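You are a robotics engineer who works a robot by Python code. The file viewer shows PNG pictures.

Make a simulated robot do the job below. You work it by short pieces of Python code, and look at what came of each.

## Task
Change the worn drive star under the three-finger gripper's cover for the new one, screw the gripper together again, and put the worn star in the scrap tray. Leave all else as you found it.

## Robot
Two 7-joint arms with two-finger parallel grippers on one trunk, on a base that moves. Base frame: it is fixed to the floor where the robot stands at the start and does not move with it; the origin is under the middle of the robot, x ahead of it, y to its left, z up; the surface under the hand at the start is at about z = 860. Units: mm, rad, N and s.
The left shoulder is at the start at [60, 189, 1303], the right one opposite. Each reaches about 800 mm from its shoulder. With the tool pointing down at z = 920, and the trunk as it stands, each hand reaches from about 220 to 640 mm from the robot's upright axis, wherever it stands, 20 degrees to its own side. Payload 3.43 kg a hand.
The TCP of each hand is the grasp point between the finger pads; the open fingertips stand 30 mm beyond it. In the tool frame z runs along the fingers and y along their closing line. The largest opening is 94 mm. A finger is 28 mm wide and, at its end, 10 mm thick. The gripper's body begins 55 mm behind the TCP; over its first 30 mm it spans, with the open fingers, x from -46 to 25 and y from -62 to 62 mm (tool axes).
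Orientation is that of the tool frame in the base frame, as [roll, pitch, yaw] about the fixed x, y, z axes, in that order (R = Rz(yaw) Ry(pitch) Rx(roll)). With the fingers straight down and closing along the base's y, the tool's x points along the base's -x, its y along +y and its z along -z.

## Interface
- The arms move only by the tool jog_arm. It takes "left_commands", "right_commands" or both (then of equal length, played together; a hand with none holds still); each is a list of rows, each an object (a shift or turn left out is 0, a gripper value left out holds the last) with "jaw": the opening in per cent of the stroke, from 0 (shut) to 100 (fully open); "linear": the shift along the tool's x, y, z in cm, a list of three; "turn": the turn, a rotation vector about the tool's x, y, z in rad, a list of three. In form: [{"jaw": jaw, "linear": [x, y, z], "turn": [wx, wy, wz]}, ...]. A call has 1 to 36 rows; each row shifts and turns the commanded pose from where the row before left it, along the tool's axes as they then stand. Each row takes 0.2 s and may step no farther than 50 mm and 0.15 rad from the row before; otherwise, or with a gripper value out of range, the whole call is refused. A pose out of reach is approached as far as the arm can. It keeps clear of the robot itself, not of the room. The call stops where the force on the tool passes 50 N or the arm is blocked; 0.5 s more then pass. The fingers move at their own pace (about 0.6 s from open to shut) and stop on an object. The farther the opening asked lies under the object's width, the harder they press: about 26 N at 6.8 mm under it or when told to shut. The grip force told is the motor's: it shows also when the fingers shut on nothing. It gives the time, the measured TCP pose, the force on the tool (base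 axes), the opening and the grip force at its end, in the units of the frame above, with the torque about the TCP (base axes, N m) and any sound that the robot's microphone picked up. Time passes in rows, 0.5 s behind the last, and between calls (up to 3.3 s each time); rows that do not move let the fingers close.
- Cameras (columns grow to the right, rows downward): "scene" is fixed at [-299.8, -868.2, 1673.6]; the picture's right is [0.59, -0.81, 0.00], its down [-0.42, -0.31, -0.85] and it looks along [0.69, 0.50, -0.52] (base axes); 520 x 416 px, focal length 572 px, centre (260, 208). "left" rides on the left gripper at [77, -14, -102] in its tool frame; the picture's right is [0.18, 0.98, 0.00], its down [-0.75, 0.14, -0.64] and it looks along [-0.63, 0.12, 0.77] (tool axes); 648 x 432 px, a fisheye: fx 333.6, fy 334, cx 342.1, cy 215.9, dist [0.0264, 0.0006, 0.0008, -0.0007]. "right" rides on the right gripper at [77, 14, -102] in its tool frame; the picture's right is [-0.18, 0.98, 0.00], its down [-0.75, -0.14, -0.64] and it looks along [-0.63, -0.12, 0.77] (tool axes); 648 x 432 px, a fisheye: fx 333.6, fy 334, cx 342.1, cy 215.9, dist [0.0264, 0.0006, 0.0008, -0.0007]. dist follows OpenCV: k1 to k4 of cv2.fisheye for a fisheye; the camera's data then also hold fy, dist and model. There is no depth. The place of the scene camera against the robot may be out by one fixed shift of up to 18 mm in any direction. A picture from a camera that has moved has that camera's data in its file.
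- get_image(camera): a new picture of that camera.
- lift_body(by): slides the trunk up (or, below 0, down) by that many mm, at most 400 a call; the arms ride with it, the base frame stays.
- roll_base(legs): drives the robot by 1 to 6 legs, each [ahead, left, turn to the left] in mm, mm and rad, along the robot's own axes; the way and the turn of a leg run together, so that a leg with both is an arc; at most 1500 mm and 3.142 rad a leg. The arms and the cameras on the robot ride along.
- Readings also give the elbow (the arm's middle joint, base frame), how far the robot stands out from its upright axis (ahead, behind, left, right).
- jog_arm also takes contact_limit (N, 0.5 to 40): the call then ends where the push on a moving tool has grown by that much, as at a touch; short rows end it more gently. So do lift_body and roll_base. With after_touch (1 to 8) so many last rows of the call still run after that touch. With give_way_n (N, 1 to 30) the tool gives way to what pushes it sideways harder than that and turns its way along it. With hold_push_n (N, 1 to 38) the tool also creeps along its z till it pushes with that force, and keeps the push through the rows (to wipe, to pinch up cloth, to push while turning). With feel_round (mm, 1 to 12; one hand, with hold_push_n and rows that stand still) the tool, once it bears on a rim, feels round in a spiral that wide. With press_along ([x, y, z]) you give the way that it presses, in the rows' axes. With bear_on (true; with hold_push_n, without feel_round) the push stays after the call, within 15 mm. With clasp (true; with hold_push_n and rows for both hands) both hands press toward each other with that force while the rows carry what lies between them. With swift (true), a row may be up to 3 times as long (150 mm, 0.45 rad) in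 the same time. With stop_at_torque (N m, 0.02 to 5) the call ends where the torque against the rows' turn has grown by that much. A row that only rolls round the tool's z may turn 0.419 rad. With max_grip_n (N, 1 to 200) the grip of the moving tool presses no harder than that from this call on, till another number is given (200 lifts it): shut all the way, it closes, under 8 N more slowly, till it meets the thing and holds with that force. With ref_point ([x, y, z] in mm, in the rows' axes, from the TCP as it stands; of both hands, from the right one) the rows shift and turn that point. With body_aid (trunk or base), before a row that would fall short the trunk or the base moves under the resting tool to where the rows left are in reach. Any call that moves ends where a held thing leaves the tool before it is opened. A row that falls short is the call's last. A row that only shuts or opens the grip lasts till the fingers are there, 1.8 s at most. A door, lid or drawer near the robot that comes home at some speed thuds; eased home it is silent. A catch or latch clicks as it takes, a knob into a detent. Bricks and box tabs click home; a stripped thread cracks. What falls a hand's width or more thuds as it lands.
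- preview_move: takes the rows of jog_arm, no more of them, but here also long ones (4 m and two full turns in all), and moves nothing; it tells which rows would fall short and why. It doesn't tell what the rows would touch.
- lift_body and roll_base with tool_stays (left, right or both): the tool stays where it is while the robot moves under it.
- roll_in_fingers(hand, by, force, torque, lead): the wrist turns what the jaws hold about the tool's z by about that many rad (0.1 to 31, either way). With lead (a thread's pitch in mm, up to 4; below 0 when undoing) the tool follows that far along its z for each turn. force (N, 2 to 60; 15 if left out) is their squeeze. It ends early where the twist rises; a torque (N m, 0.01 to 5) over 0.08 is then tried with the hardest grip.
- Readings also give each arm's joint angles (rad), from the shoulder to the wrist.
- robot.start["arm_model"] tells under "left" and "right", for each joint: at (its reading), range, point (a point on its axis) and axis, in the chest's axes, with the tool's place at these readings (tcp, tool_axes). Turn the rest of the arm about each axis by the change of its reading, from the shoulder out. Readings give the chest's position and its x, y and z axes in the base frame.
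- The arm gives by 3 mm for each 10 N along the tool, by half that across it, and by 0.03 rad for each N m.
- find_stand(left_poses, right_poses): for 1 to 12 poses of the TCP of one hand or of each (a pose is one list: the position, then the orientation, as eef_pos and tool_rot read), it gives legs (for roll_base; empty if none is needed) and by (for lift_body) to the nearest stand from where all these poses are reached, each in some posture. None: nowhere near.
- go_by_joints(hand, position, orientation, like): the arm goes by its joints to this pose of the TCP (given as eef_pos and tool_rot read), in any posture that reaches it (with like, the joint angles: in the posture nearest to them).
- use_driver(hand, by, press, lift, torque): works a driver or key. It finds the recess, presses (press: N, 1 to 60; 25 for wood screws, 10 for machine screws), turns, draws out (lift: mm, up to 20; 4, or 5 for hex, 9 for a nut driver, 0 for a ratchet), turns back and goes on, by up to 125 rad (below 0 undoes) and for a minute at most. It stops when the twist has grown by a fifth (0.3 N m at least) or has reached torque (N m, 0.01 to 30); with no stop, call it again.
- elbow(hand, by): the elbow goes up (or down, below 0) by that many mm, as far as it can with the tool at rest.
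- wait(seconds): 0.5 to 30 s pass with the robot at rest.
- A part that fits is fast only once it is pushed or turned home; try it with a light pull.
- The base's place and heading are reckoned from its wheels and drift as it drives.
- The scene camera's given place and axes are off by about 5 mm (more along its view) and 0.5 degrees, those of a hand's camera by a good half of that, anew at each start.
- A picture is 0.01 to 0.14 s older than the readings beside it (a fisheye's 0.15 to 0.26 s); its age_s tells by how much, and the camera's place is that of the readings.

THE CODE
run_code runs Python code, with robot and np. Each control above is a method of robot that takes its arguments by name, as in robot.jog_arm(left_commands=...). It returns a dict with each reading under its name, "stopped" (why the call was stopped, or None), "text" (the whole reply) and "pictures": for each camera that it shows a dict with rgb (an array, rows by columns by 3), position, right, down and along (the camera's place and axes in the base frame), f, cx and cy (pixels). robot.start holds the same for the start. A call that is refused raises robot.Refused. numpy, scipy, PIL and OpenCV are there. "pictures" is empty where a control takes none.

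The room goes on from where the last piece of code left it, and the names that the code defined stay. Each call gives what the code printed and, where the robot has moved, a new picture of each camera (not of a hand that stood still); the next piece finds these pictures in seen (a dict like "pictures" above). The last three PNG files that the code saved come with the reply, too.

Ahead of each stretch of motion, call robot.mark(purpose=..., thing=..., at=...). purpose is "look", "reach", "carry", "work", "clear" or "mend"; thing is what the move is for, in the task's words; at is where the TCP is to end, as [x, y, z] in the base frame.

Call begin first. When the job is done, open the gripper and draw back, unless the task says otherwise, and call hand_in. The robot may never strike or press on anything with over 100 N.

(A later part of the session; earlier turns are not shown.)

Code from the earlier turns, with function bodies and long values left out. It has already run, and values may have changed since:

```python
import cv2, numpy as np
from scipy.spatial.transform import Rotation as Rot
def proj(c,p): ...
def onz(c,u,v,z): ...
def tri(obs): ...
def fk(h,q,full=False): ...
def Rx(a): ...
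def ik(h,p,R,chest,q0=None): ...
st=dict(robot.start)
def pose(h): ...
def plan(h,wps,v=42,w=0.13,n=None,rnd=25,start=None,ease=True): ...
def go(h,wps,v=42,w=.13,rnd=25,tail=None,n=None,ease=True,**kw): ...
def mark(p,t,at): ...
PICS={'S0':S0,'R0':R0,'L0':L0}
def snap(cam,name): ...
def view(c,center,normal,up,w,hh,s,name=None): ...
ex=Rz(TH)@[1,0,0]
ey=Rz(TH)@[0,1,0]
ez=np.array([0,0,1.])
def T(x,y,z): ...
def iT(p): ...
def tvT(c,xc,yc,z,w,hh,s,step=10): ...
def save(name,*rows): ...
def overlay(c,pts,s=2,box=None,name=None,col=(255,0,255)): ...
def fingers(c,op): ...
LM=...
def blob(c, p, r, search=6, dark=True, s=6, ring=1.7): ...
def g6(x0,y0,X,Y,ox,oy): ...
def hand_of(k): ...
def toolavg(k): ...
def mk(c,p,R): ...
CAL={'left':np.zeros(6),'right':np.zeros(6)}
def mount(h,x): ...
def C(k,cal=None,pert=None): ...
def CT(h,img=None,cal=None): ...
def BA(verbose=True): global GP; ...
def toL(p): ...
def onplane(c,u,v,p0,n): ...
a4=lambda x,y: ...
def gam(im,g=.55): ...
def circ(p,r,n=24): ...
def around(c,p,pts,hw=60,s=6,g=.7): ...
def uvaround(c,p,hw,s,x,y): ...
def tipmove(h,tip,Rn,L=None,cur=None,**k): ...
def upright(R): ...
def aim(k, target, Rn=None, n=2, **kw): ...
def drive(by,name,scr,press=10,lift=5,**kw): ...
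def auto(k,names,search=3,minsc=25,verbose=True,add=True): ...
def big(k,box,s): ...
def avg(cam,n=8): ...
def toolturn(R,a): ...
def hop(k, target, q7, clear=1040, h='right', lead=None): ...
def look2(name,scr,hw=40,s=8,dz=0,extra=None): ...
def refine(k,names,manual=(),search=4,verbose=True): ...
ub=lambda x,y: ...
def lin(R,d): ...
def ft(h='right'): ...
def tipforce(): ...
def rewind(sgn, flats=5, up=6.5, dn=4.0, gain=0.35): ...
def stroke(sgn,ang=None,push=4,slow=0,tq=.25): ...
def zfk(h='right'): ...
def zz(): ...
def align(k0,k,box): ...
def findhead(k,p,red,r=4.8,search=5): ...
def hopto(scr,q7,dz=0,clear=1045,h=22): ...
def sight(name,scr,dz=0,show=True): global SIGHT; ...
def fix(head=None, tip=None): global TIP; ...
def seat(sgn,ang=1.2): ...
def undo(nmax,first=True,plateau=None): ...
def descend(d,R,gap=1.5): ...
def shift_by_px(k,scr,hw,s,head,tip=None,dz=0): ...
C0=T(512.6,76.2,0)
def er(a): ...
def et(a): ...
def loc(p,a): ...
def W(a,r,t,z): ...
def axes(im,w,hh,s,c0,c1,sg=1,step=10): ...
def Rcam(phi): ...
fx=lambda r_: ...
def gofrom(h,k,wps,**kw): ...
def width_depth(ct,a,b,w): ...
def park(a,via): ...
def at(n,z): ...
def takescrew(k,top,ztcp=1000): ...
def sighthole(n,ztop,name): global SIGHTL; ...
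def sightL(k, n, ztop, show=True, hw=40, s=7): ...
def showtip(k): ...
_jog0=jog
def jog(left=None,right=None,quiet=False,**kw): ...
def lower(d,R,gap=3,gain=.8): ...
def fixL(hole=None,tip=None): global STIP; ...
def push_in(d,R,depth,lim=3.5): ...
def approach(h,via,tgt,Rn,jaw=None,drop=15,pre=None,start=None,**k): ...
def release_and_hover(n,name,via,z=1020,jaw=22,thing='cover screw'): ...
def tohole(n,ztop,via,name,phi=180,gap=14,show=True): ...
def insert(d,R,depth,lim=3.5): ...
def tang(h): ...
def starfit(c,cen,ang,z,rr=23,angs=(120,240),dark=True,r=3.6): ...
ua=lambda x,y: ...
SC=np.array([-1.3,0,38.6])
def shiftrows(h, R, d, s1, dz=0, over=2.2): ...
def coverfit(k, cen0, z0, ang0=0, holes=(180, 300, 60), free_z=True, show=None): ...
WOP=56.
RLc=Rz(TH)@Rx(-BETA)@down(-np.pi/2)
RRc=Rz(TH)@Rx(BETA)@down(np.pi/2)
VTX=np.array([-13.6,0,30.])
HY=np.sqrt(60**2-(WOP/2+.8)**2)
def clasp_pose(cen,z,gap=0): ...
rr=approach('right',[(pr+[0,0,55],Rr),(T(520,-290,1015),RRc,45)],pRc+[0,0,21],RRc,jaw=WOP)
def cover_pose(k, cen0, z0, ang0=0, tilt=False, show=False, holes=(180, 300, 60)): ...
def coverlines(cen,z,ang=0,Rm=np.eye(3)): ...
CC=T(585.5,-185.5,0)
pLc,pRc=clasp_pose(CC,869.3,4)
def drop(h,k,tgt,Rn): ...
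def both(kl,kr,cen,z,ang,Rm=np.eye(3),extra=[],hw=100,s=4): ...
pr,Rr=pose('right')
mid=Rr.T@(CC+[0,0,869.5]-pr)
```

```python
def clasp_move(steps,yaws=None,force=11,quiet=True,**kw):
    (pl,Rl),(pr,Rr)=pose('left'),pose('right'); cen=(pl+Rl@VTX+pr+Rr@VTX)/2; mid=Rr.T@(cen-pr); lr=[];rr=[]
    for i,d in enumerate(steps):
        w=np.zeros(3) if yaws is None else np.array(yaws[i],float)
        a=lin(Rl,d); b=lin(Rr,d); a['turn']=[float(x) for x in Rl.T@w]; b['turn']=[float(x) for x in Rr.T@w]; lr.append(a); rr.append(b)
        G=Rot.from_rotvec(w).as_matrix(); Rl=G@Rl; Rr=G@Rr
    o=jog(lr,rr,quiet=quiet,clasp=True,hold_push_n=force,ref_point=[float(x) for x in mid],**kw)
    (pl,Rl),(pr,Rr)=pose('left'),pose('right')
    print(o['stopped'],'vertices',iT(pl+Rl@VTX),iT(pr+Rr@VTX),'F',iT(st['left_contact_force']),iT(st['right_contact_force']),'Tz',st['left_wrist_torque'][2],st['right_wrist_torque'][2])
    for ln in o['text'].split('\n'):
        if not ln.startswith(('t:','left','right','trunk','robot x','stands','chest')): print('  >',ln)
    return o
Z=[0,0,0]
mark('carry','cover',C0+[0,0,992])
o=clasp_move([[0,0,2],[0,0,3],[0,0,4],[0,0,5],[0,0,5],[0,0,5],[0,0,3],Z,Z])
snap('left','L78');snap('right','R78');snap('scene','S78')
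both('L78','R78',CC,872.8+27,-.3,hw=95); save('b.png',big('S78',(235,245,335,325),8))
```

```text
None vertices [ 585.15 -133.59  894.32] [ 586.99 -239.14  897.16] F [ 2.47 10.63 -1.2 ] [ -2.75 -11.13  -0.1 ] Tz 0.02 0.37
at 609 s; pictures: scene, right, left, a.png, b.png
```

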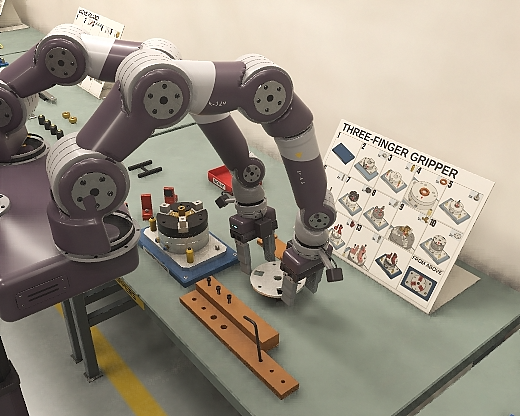

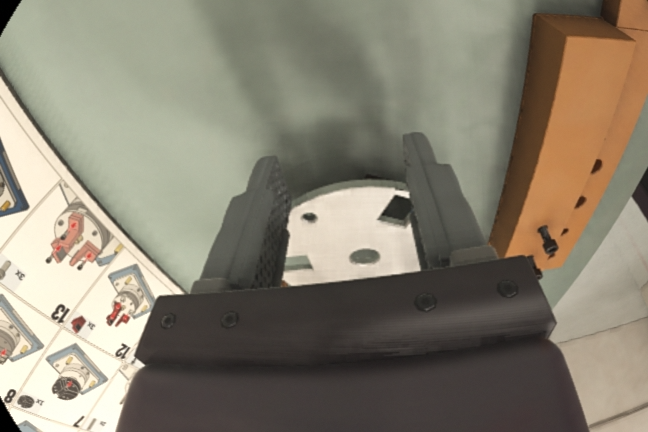

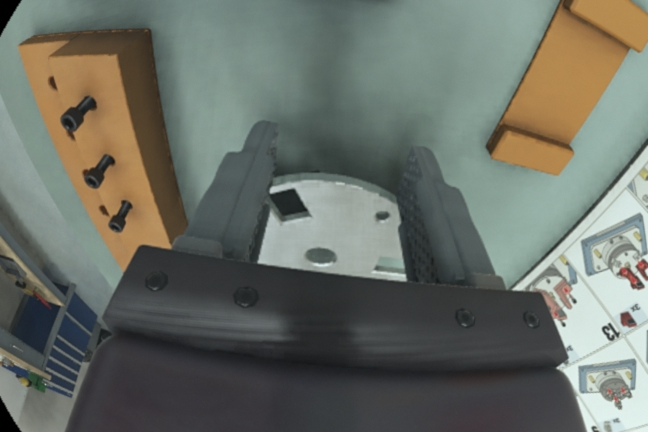

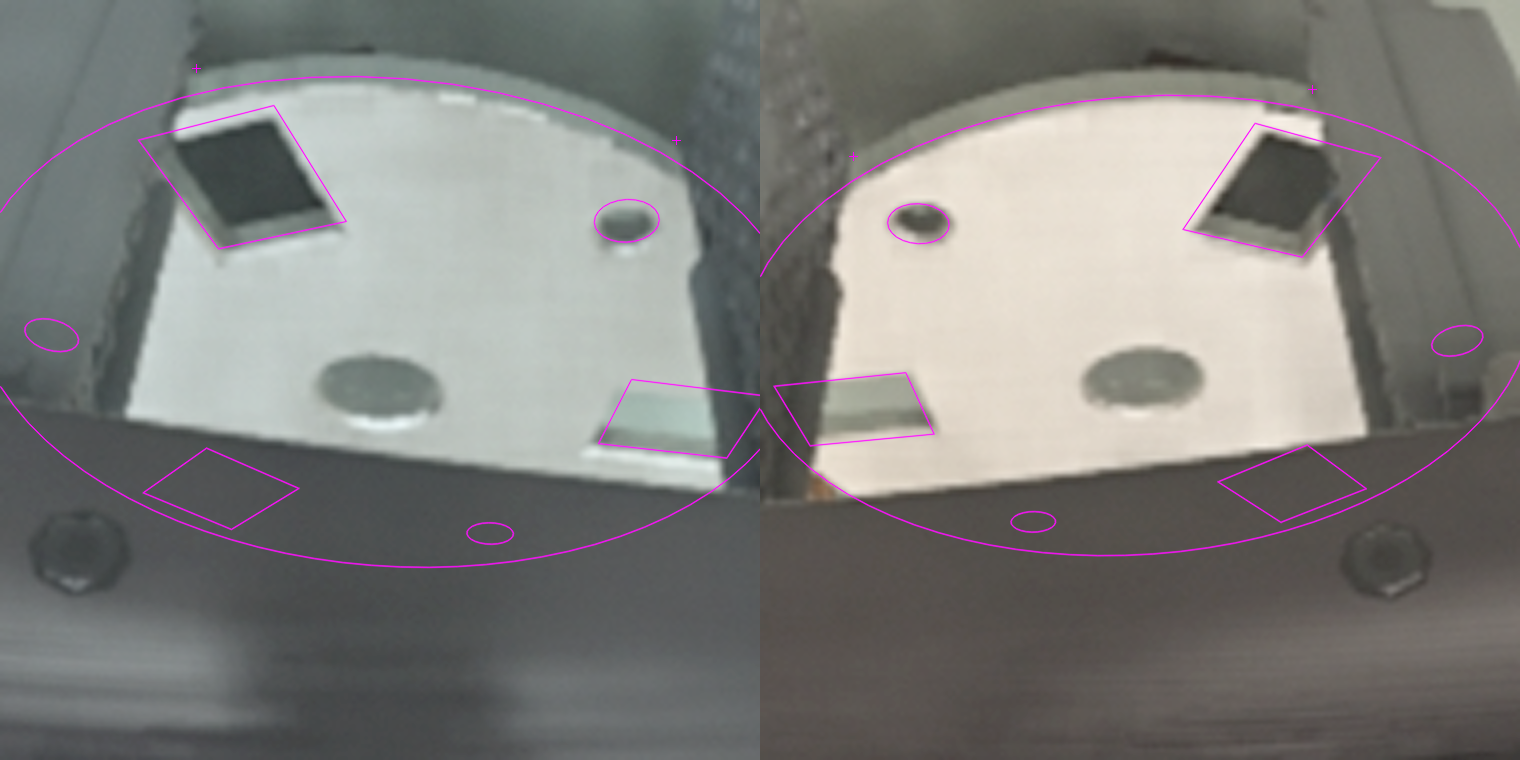

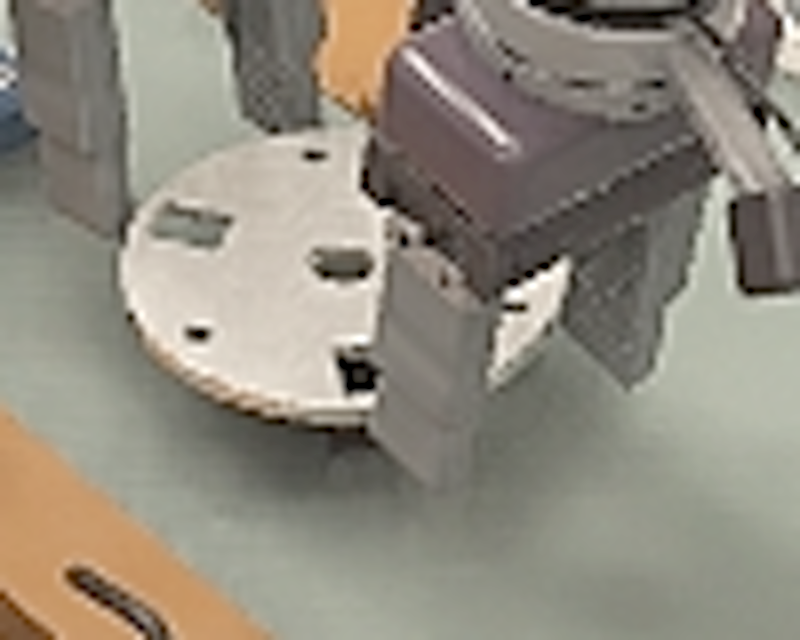

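```python
import inspect
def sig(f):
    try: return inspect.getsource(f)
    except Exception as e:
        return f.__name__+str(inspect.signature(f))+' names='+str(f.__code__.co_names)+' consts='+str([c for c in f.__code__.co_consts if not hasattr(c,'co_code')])
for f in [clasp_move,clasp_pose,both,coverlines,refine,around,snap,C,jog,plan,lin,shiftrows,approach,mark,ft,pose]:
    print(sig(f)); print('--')
print(CC, VTX, WOP, HY)
for h in ('left','right'):
    p,R=pose(h); print(h,iT(p).round(1), iT(p+R@VTX).round(1))
print(st['text'] if 'text' in st else st.keys())
```

```text
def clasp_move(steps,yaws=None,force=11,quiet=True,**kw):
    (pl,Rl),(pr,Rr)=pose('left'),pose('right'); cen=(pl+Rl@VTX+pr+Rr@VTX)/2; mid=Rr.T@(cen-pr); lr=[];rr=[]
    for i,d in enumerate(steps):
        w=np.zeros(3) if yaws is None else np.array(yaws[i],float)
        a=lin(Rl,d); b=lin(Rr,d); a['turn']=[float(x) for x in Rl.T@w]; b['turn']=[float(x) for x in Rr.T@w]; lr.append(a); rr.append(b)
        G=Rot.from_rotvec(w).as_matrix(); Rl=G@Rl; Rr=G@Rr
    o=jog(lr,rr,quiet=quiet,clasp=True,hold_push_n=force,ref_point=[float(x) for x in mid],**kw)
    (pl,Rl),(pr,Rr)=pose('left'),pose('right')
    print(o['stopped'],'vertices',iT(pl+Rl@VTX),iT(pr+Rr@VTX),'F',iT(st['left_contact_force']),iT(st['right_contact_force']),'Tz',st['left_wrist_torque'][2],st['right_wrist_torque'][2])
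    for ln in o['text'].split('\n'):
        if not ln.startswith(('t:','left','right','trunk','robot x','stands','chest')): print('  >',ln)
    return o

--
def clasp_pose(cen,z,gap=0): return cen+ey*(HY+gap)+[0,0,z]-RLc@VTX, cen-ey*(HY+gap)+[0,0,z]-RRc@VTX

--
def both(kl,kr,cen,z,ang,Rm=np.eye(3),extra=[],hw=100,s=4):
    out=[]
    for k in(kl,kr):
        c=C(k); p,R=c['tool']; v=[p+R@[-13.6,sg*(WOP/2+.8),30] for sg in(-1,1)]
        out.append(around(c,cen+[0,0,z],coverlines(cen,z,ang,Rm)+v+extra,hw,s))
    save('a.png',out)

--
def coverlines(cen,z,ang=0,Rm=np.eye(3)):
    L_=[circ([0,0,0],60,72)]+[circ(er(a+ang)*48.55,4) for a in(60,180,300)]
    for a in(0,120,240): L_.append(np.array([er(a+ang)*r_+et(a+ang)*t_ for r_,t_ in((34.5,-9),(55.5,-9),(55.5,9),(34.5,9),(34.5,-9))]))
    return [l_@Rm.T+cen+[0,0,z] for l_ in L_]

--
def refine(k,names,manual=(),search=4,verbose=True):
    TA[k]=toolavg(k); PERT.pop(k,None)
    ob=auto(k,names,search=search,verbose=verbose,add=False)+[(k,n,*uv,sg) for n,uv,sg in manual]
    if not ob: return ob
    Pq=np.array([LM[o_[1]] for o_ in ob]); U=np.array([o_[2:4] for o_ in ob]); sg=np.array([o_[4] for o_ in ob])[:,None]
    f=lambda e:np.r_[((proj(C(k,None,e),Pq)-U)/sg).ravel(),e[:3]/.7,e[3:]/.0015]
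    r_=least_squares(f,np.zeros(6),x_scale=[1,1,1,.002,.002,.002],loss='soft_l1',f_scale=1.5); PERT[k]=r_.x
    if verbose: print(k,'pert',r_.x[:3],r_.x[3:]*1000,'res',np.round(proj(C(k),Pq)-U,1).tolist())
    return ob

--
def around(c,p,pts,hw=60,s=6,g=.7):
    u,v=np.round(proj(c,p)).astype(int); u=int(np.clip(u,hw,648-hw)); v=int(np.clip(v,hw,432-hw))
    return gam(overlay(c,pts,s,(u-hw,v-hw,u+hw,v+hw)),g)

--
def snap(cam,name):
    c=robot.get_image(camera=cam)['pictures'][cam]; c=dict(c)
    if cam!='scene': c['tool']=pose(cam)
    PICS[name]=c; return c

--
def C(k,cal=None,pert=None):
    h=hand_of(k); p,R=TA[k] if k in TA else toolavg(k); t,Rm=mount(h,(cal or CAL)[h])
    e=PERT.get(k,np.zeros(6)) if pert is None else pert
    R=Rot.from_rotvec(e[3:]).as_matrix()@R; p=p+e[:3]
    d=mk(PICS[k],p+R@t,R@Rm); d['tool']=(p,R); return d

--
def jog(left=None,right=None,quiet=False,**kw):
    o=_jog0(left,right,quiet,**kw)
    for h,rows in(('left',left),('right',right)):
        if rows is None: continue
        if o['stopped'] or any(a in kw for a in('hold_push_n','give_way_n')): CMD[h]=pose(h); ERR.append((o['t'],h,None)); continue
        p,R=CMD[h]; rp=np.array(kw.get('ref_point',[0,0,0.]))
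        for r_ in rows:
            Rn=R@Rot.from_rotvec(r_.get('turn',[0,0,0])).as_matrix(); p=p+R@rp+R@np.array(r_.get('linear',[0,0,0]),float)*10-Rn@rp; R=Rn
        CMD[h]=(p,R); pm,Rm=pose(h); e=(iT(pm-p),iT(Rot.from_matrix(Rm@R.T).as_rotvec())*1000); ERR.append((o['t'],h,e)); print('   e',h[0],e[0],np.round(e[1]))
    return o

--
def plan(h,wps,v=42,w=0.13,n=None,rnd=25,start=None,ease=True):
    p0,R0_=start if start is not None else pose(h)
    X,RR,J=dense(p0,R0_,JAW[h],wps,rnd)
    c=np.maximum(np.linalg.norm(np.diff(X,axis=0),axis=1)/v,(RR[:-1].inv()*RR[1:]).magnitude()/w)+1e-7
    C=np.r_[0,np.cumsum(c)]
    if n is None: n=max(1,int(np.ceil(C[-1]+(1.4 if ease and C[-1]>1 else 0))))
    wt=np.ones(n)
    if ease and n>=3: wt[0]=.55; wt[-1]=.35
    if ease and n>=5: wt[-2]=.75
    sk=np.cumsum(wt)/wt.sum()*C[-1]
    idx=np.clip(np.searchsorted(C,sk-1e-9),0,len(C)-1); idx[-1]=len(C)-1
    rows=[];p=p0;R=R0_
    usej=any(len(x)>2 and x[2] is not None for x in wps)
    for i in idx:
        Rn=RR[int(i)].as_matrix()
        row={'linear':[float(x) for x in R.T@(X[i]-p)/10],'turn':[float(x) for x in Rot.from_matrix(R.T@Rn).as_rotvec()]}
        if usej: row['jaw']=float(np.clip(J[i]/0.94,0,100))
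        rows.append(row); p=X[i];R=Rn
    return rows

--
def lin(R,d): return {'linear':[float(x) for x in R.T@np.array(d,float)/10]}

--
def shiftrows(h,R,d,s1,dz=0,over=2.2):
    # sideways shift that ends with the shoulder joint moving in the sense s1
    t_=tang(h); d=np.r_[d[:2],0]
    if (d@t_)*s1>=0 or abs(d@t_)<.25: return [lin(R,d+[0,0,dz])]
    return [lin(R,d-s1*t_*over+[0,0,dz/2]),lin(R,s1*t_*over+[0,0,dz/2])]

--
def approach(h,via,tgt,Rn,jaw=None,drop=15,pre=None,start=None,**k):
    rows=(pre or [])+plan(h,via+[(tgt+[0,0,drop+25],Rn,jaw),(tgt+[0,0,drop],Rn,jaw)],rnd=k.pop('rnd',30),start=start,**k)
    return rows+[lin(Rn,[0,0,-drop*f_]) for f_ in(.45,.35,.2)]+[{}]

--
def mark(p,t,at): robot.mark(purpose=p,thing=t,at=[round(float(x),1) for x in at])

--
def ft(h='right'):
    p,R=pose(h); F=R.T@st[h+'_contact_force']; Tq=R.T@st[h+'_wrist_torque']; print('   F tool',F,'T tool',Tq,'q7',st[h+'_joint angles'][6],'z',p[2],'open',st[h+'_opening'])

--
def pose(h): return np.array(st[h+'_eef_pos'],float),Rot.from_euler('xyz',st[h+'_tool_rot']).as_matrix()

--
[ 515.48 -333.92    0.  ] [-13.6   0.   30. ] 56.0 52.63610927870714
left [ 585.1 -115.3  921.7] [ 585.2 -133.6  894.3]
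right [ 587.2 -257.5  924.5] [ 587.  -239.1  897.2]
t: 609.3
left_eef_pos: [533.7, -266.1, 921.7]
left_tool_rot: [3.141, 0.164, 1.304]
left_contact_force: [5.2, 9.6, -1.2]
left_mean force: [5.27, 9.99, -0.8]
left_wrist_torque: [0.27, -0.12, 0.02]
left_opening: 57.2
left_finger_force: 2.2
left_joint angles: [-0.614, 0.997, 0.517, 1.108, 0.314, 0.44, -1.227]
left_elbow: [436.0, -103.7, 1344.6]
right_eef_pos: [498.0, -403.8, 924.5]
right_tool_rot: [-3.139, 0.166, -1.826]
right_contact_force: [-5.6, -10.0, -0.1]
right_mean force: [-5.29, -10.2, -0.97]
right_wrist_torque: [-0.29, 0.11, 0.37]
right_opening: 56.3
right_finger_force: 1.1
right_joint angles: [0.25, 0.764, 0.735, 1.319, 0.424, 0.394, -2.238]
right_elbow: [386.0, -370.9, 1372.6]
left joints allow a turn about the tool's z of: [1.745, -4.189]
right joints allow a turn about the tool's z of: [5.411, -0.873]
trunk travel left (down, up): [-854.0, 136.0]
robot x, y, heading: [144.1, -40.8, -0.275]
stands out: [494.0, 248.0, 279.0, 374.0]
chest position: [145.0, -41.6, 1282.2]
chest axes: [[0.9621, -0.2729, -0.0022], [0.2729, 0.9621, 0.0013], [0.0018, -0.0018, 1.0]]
at 609 s; pictures: none, as the robot has not moved
```

```python
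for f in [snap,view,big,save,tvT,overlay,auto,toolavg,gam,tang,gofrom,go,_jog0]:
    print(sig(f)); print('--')
s=snap('scene','S80'); l=snap('left','L80'); r=snap('right','R80')
from PIL import Image
Image.fromarray(s['rgb']).resize((1300,1040),Image.BICUBIC).save('a.png')
Image.fromarray(np.vstack([l['rgb'],r['rgb']])).resize((972,1296),Image.BICUBIC).save('b.png')
print({k:iT(v).round(1).tolist() for k,v in LM.items()})
```

```text
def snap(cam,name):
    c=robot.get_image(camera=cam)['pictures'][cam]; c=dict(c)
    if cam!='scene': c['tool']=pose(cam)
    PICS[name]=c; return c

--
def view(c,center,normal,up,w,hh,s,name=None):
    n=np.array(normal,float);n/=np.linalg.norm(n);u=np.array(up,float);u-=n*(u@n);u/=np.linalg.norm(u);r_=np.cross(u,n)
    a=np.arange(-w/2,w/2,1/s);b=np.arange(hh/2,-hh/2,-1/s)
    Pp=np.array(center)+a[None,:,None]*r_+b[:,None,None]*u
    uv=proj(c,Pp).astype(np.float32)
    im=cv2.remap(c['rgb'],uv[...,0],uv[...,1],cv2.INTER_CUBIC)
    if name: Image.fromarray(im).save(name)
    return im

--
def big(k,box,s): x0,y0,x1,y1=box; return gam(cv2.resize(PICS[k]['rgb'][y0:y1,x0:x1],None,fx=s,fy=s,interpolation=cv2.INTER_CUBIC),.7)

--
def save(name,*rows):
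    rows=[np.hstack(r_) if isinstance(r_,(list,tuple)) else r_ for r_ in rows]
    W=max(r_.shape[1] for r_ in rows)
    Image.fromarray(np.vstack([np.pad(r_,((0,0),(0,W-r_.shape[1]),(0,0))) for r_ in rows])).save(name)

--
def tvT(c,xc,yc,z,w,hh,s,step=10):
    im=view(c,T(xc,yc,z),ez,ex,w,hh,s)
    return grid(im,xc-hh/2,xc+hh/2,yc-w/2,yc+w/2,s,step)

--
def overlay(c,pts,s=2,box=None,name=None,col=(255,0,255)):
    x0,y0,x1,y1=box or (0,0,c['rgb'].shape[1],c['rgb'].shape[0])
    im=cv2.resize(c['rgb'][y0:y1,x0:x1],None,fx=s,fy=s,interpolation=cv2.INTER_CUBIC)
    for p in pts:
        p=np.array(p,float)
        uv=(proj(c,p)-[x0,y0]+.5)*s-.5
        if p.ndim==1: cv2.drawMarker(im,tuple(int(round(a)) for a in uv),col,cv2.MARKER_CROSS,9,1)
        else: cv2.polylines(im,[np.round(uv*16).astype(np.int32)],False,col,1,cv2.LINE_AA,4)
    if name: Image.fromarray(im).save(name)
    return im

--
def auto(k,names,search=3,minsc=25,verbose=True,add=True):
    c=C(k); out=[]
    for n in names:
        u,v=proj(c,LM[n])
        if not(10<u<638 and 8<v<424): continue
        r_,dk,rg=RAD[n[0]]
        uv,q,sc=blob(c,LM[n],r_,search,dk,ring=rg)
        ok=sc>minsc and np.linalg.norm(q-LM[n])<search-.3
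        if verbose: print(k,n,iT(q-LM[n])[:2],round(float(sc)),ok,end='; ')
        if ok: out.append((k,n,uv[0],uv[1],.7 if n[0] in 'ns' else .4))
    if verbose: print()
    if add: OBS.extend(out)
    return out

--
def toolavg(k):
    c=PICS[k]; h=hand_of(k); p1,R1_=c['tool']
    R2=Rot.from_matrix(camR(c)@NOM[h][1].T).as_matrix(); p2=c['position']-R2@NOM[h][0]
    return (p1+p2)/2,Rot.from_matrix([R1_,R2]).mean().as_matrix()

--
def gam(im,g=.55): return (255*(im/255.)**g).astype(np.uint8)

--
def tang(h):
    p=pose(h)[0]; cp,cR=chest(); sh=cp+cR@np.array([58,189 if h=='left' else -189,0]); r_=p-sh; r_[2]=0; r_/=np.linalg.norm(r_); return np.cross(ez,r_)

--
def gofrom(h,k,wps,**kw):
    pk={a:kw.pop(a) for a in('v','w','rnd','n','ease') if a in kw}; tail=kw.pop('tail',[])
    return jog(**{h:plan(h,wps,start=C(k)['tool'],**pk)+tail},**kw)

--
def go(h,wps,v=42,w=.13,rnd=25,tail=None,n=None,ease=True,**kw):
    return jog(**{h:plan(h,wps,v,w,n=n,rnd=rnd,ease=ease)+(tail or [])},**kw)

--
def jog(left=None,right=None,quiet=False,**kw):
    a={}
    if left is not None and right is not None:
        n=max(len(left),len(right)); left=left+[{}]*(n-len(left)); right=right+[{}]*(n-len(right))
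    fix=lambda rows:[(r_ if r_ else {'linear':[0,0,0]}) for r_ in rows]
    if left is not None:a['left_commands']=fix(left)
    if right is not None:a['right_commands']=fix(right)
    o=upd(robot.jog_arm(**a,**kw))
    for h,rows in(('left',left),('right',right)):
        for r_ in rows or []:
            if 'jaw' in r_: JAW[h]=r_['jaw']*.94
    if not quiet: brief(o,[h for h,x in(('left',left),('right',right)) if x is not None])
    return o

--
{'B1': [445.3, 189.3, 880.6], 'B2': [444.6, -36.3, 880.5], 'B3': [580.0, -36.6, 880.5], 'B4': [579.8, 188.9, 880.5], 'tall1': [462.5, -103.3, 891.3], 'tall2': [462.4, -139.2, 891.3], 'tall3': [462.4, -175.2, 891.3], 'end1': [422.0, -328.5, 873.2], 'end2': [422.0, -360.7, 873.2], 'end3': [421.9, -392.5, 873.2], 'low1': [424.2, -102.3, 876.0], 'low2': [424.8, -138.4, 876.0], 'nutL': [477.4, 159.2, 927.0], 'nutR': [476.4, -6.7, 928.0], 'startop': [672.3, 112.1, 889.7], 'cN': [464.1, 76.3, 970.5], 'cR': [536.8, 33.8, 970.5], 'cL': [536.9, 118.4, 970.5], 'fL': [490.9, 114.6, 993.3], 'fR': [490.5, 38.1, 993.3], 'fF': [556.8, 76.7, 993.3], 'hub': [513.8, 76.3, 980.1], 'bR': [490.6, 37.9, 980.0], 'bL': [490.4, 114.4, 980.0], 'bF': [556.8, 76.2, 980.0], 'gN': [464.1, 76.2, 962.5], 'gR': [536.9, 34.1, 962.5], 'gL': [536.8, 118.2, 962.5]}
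at 609 s; pictures: a.png, b.png
```

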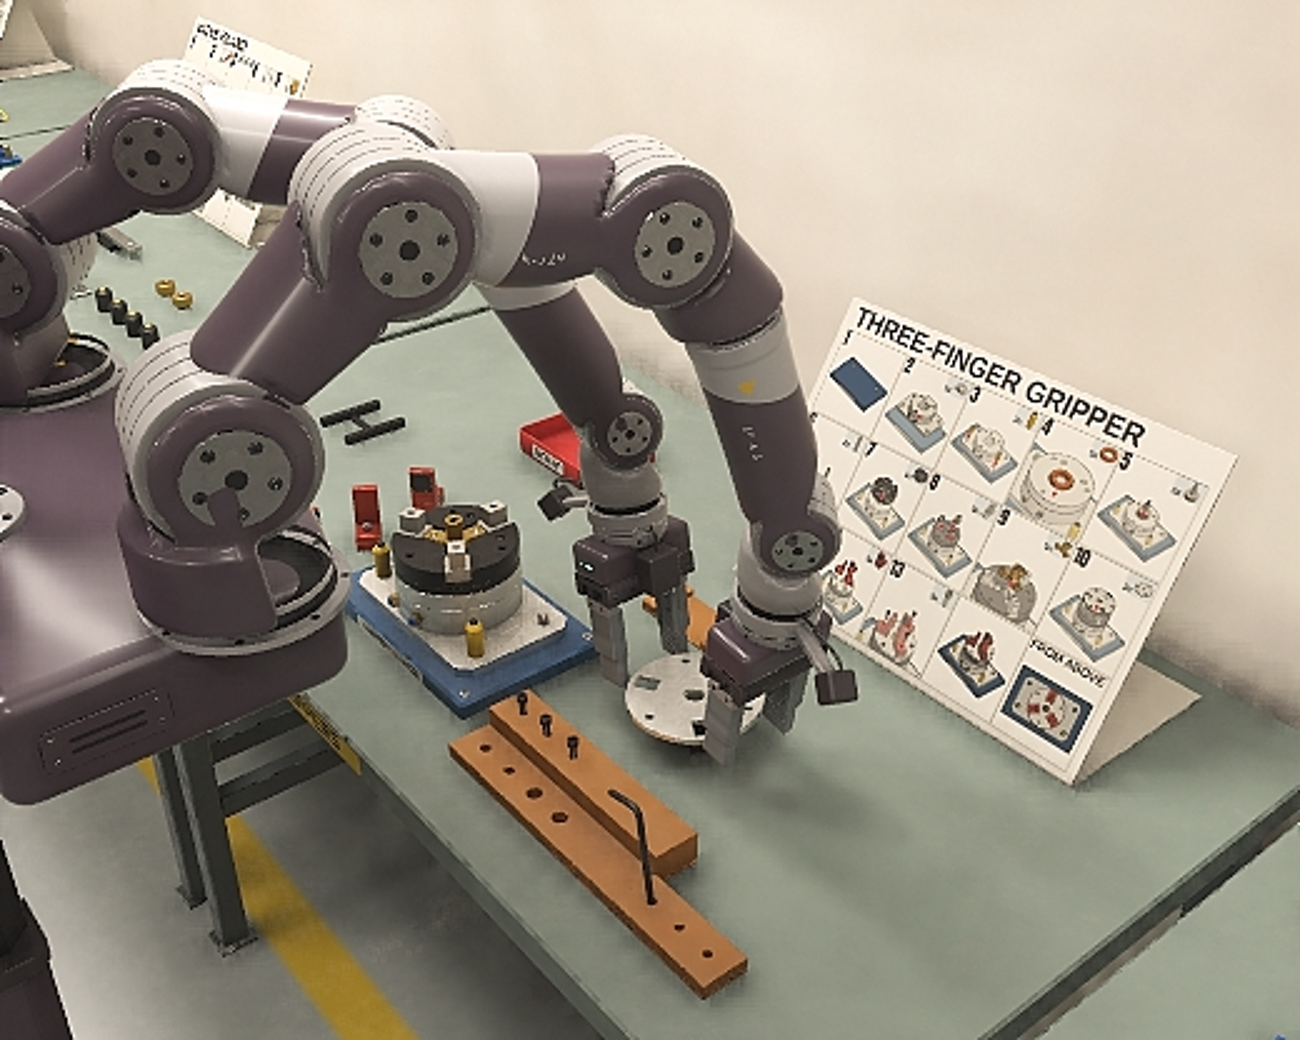

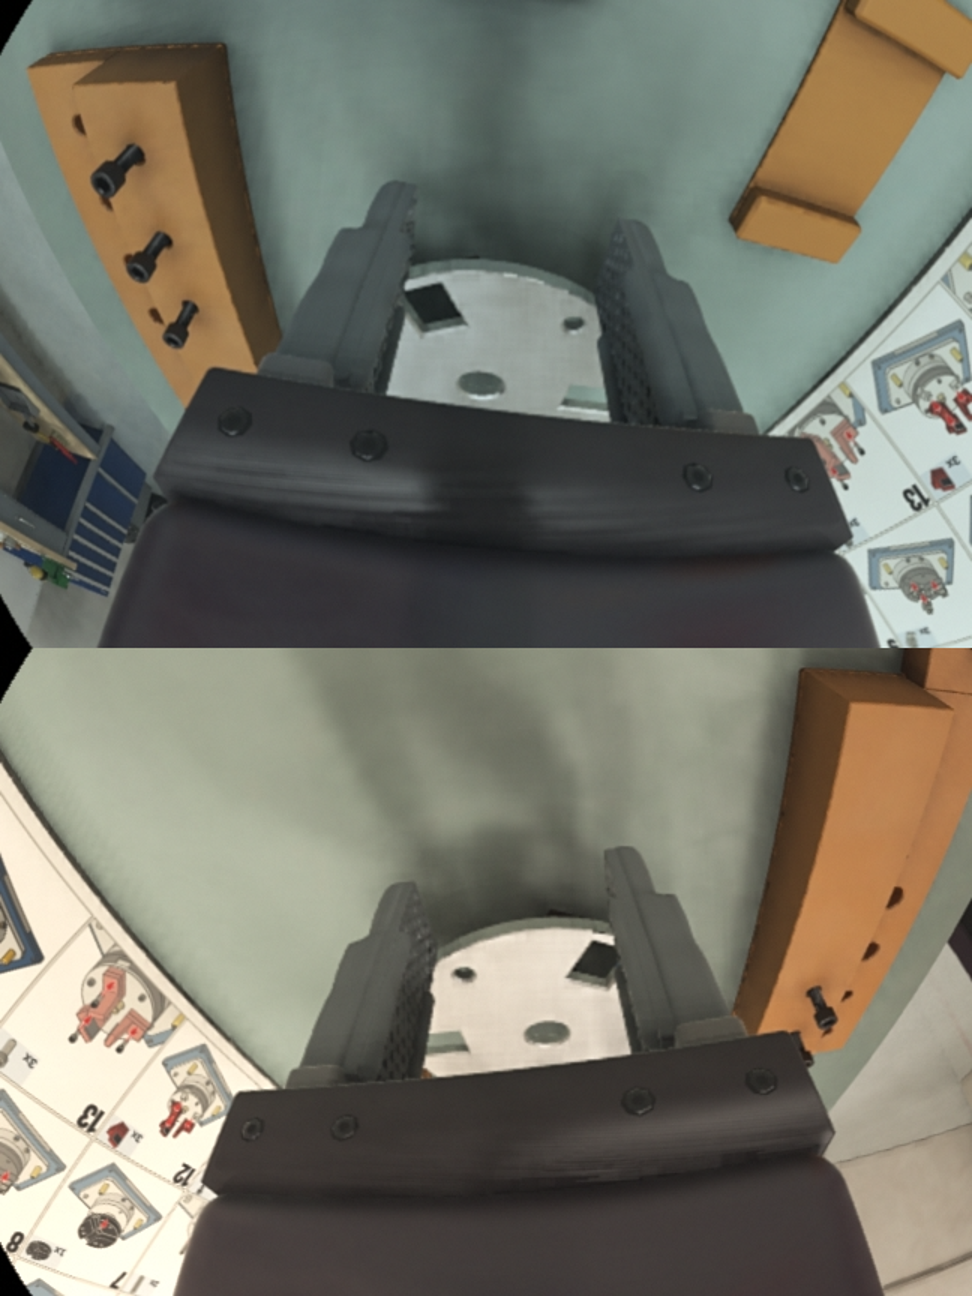

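```python
(pl,Rl),(pr,Rr)=pose('left'),pose('right'); cen=(pl+Rl@VTX+pr+Rr@VTX)/2
print(iT(cen))
from scipy.interpolate import CubicSpline
def bez(P,n):
    P=np.array(P,float); t=np.linspace(0,1,400)[:,None]
    from math import comb
    m=len(P)-1; X=sum(comb(m,i)*(1-t)**(m-i)*t**i*P[i] for i in range(m+1))
    s=np.r_[0,np.cumsum(np.linalg.norm(np.diff(X,axis=0),axis=1))]
    wt=np.ones(n); wt[0]=.4; wt[1]=.75; wt[-1]=.25; wt[-2]=.45; wt[-3]=.7
    sk=np.r_[0,np.cumsum(wt)/wt.sum()*s[-1]]
    return np.array([np.interp(sk,s,X[:,i]) for i in range(3)]).T
tg=C0+[0,0,992]
Pth=bez([cen,cen+[0,0,110],T(570,-150,1030),T(515,60,1025),T(512.6,76.2,1030),tg],20)
print(np.round([iT(p) for p in Pth],1))
steps=np.diff(Pth,axis=0); print(np.linalg.norm(steps,axis=1).round(1))
pv=robot.preview_move(left_commands=[lin(Rl,d) for d in steps]+[lin(Rl,[0,0,-28])],right_commands=[lin(Rr,d) for d in steps]+[lin(Rr,[0,0,-28])])
print(pv['text'])
```

```text
[ 586.07 -186.37  895.74]
[[ 586.1 -186.4  895.7]
 [ 586.  -186.3  904. ]
 [ 585.7 -185.5  919.4]
 [ 584.6 -182.3  939.7]
 [ 582.3 -175.7  959. ]
 [ 578.6 -164.5  975.8]
 [ 574.  -149.5  989.1]
 [ 568.8 -132.2  999. ]
 [ 563.4 -113.8 1006.3]
 [ 557.9  -94.7 1011.6]
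 [ 552.4  -75.2 1015.6]
 [ 546.9  -55.6 1018.5]
 [ 541.5  -35.8 1020.5]
 [ 536.1  -16.  1021.7]
 [ 530.8    3.9 1022.2]
 [ 525.6   23.9 1021.7]
 [ 520.5   43.7 1019.9]
 [ 515.7   63.1 1015. ]
 [ 513.1   73.7 1006. ]
 [ 512.6   76.   997.1]
 [ 512.6   76.2  992. ]]
[ 8.2 15.4 20.6 20.6 20.5 20.5 20.6 20.6 20.6 20.6 20.6 20.6 20.6 20.6 20.6 20.6 20.5 14.1  9.2  5.1]
every row is in reach
at 609 s; pictures: scene
```

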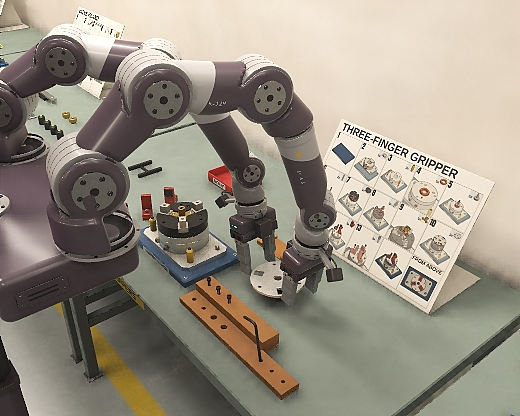

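```python
mark('carry','cover',tg+ey*HY-RLc@VTX)
yaws=[ (ex*0.02+ez*0.008)/10 if 3<=i<13 else np.zeros(3) for i in range(len(steps)+2)]
o=clasp_move(list(steps)+[np.zeros(3)]*2,yaws)
snap('left','L81'); snap('right','R81'); s=snap('scene','S81')
(pl,Rl),(pr,Rr)=pose('left'),pose('right'); cen=(pl+Rl@VTX+pr+Rr@VTX)/2; print(iT(cen))
Image.fromarray(np.vstack([PICS['L81']['rgb'],PICS['R81']['rgb']])).resize((972,1296),Image.BICUBIC).save('b.png')
```

```text
None vertices [512.8  105.66 989.75] [516.11  53.06 993.73] F [-0.17 -0.15 -0.2 ] [-0.26  0.55 -0.2 ] Tz -0.03 0.02
  > heard: thud
[514.46  79.36 991.74]
at 614 s; pictures: scene, right, left, b.png
```

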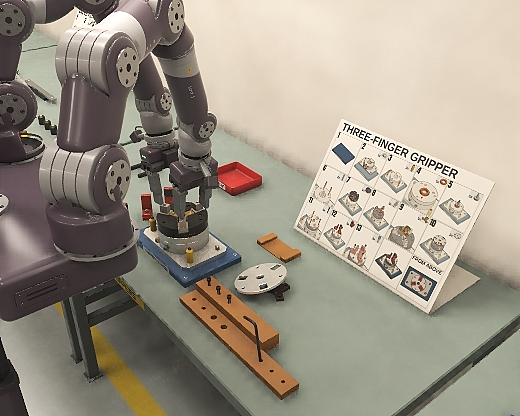

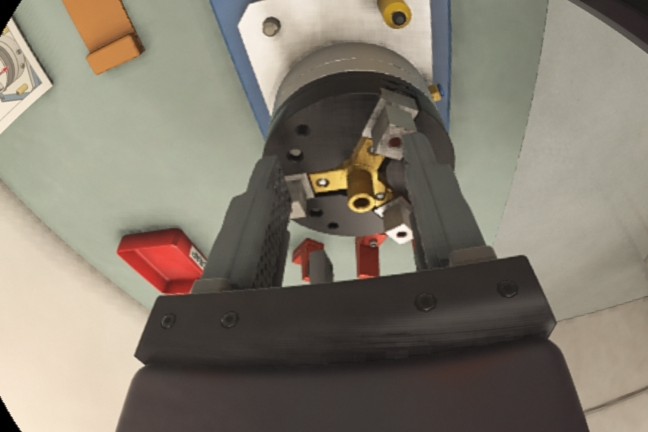

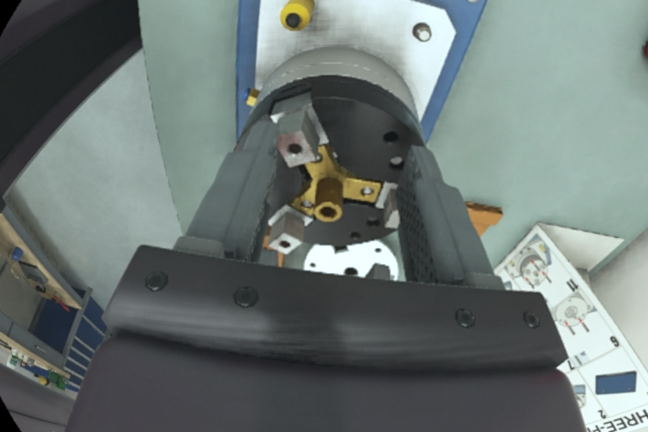

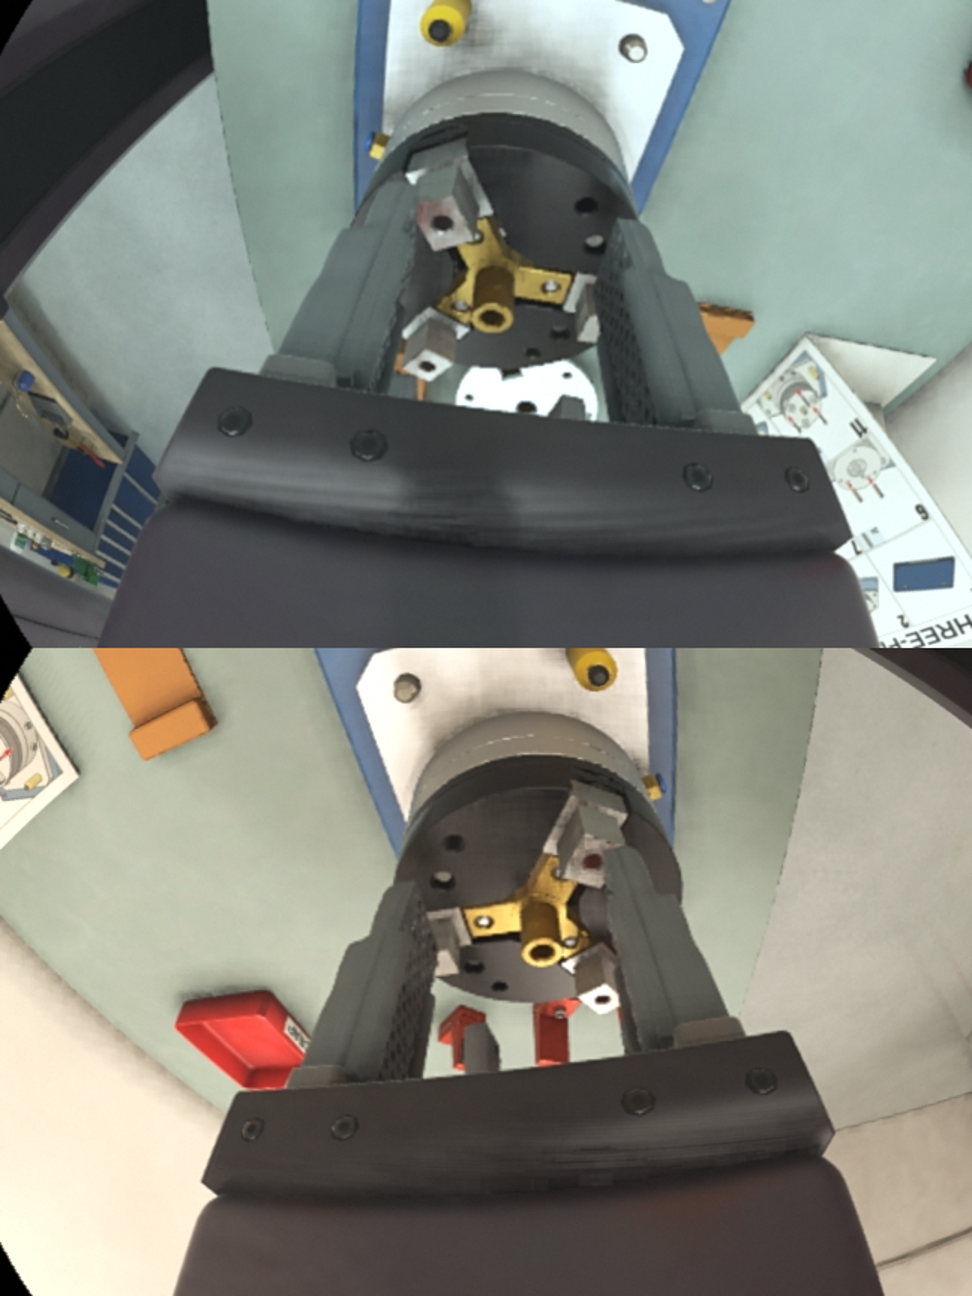

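```python
print(o['text'])
im=PICS['S81']['rgb']
acc=np.mean([robot.get_image(camera='scene')['pictures']['scene']['rgb'].astype(float) for _ in range(6)],axis=0).astype(np.uint8)
PICS['S81']['rgb']=acc
save('a.png',cv2.resize(acc[225:330,200:320],None,fx=10,fy=10,interpolation=cv2.INTER_CUBIC))
save('b.png',big('L81',(280,210,440,300),7))
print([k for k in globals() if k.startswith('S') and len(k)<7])
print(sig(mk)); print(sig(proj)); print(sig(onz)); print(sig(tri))
```

```text
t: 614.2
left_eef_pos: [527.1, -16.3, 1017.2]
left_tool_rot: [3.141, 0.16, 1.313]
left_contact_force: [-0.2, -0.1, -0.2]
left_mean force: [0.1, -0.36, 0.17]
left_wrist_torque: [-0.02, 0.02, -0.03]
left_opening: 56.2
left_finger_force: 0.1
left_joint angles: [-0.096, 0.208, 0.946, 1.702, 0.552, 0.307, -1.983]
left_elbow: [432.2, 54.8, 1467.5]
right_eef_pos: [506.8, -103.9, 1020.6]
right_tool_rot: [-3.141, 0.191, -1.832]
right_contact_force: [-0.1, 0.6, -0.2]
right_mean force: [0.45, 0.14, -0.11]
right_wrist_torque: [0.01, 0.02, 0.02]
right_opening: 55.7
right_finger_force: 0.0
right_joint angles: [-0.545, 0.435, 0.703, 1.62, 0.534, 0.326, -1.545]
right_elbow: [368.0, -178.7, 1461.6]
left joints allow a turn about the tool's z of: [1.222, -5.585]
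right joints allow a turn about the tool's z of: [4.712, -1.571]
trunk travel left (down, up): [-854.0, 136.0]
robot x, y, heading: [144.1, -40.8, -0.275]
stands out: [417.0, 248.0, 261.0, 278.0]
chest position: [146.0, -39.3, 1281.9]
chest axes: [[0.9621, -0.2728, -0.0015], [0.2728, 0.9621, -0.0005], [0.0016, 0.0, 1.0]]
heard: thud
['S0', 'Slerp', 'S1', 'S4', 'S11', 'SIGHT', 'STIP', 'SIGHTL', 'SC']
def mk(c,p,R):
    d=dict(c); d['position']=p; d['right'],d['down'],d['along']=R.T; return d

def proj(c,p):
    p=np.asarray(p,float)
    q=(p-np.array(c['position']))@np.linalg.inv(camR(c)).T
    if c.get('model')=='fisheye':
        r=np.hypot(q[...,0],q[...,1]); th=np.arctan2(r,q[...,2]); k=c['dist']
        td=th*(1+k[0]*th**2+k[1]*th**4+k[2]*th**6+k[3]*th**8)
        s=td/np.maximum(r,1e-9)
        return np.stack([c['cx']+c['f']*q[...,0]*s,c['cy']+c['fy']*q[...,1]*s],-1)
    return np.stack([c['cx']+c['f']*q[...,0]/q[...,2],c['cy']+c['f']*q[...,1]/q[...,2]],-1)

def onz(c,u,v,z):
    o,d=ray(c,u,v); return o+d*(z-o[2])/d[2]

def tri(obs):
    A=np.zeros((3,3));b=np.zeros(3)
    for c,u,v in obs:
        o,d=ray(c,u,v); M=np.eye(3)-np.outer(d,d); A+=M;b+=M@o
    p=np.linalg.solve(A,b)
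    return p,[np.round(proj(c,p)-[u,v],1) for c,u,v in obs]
at 614 s; pictures: a.png, b.png
```

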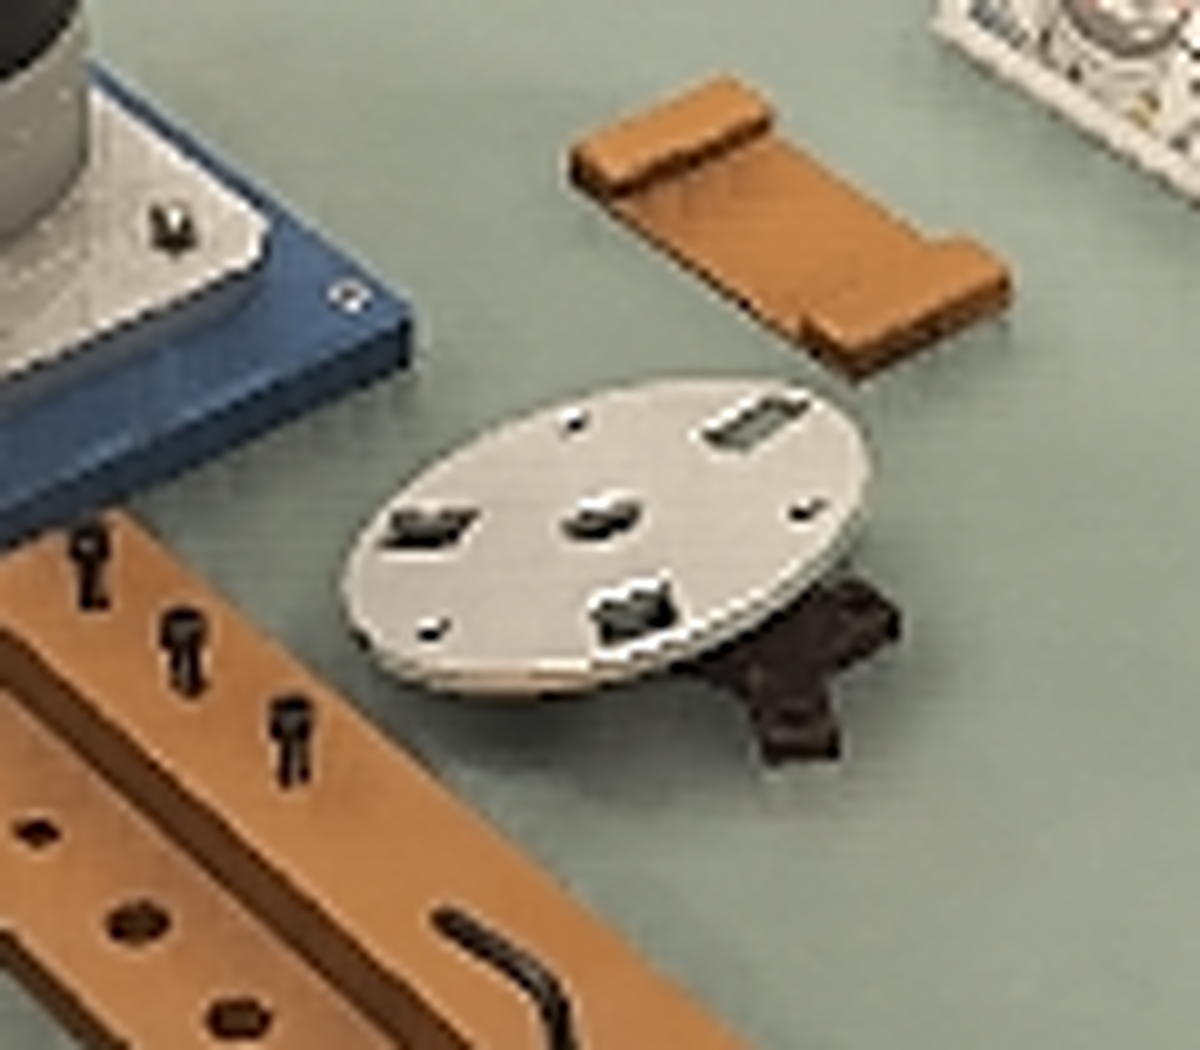

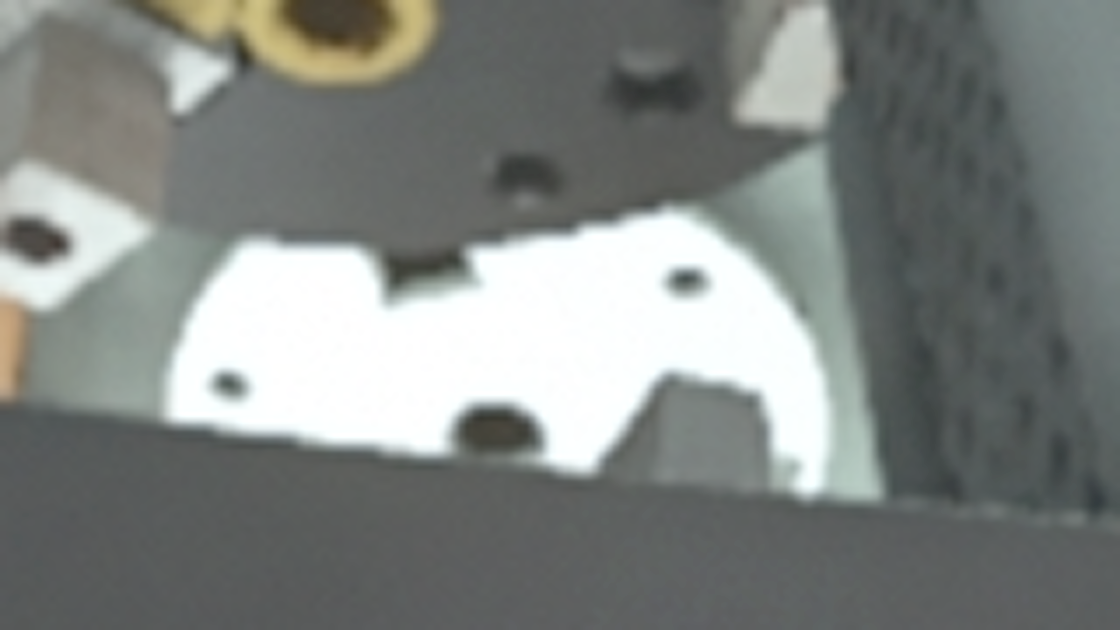

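```python
print(type(SC), SC if not isinstance(SC,dict) else {k:(v if k!='rgb' else v.shape) for k,v in SC.items()})
s=PICS['S81']; print({k:(v if k!='rgb' else v.shape) for k,v in s.items()})
print(CAL.keys())
c=dict(SC) if isinstance(SC,dict) else dict(s); c['rgb']=s['rgb']
pts=[LM[n] for n in ('B1','B2','B3','B4','end1','end2','end3','low1','low2','tall1','tall2','tall3','nutR','bR','bL','bF')]
save('a.png',overlay(c,pts,5,(130,190,330,400)))
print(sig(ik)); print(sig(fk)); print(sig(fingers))
```

```text
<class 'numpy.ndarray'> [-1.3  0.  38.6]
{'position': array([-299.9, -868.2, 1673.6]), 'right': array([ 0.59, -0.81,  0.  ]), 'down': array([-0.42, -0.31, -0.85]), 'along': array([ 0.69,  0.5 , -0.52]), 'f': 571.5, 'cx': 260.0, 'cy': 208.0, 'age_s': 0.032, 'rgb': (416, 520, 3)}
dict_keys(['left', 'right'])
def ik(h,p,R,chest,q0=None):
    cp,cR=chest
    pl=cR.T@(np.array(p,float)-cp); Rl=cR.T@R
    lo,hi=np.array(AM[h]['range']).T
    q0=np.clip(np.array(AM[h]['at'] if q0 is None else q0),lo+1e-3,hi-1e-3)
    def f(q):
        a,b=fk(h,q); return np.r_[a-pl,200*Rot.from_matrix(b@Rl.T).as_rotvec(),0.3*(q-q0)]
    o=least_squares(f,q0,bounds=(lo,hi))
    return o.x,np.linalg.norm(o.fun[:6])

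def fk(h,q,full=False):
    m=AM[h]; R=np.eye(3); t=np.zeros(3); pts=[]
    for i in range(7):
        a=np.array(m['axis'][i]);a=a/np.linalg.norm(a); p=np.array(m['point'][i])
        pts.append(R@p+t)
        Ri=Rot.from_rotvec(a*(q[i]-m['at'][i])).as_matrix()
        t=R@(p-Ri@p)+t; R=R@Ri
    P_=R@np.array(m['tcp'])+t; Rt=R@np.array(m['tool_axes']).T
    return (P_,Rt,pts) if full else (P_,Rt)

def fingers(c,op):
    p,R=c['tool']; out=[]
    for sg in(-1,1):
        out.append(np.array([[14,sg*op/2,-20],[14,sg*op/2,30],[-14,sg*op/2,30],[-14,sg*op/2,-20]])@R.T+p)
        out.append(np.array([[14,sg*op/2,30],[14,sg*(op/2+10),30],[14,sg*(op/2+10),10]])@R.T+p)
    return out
at 614 s; pictures: a.png
```

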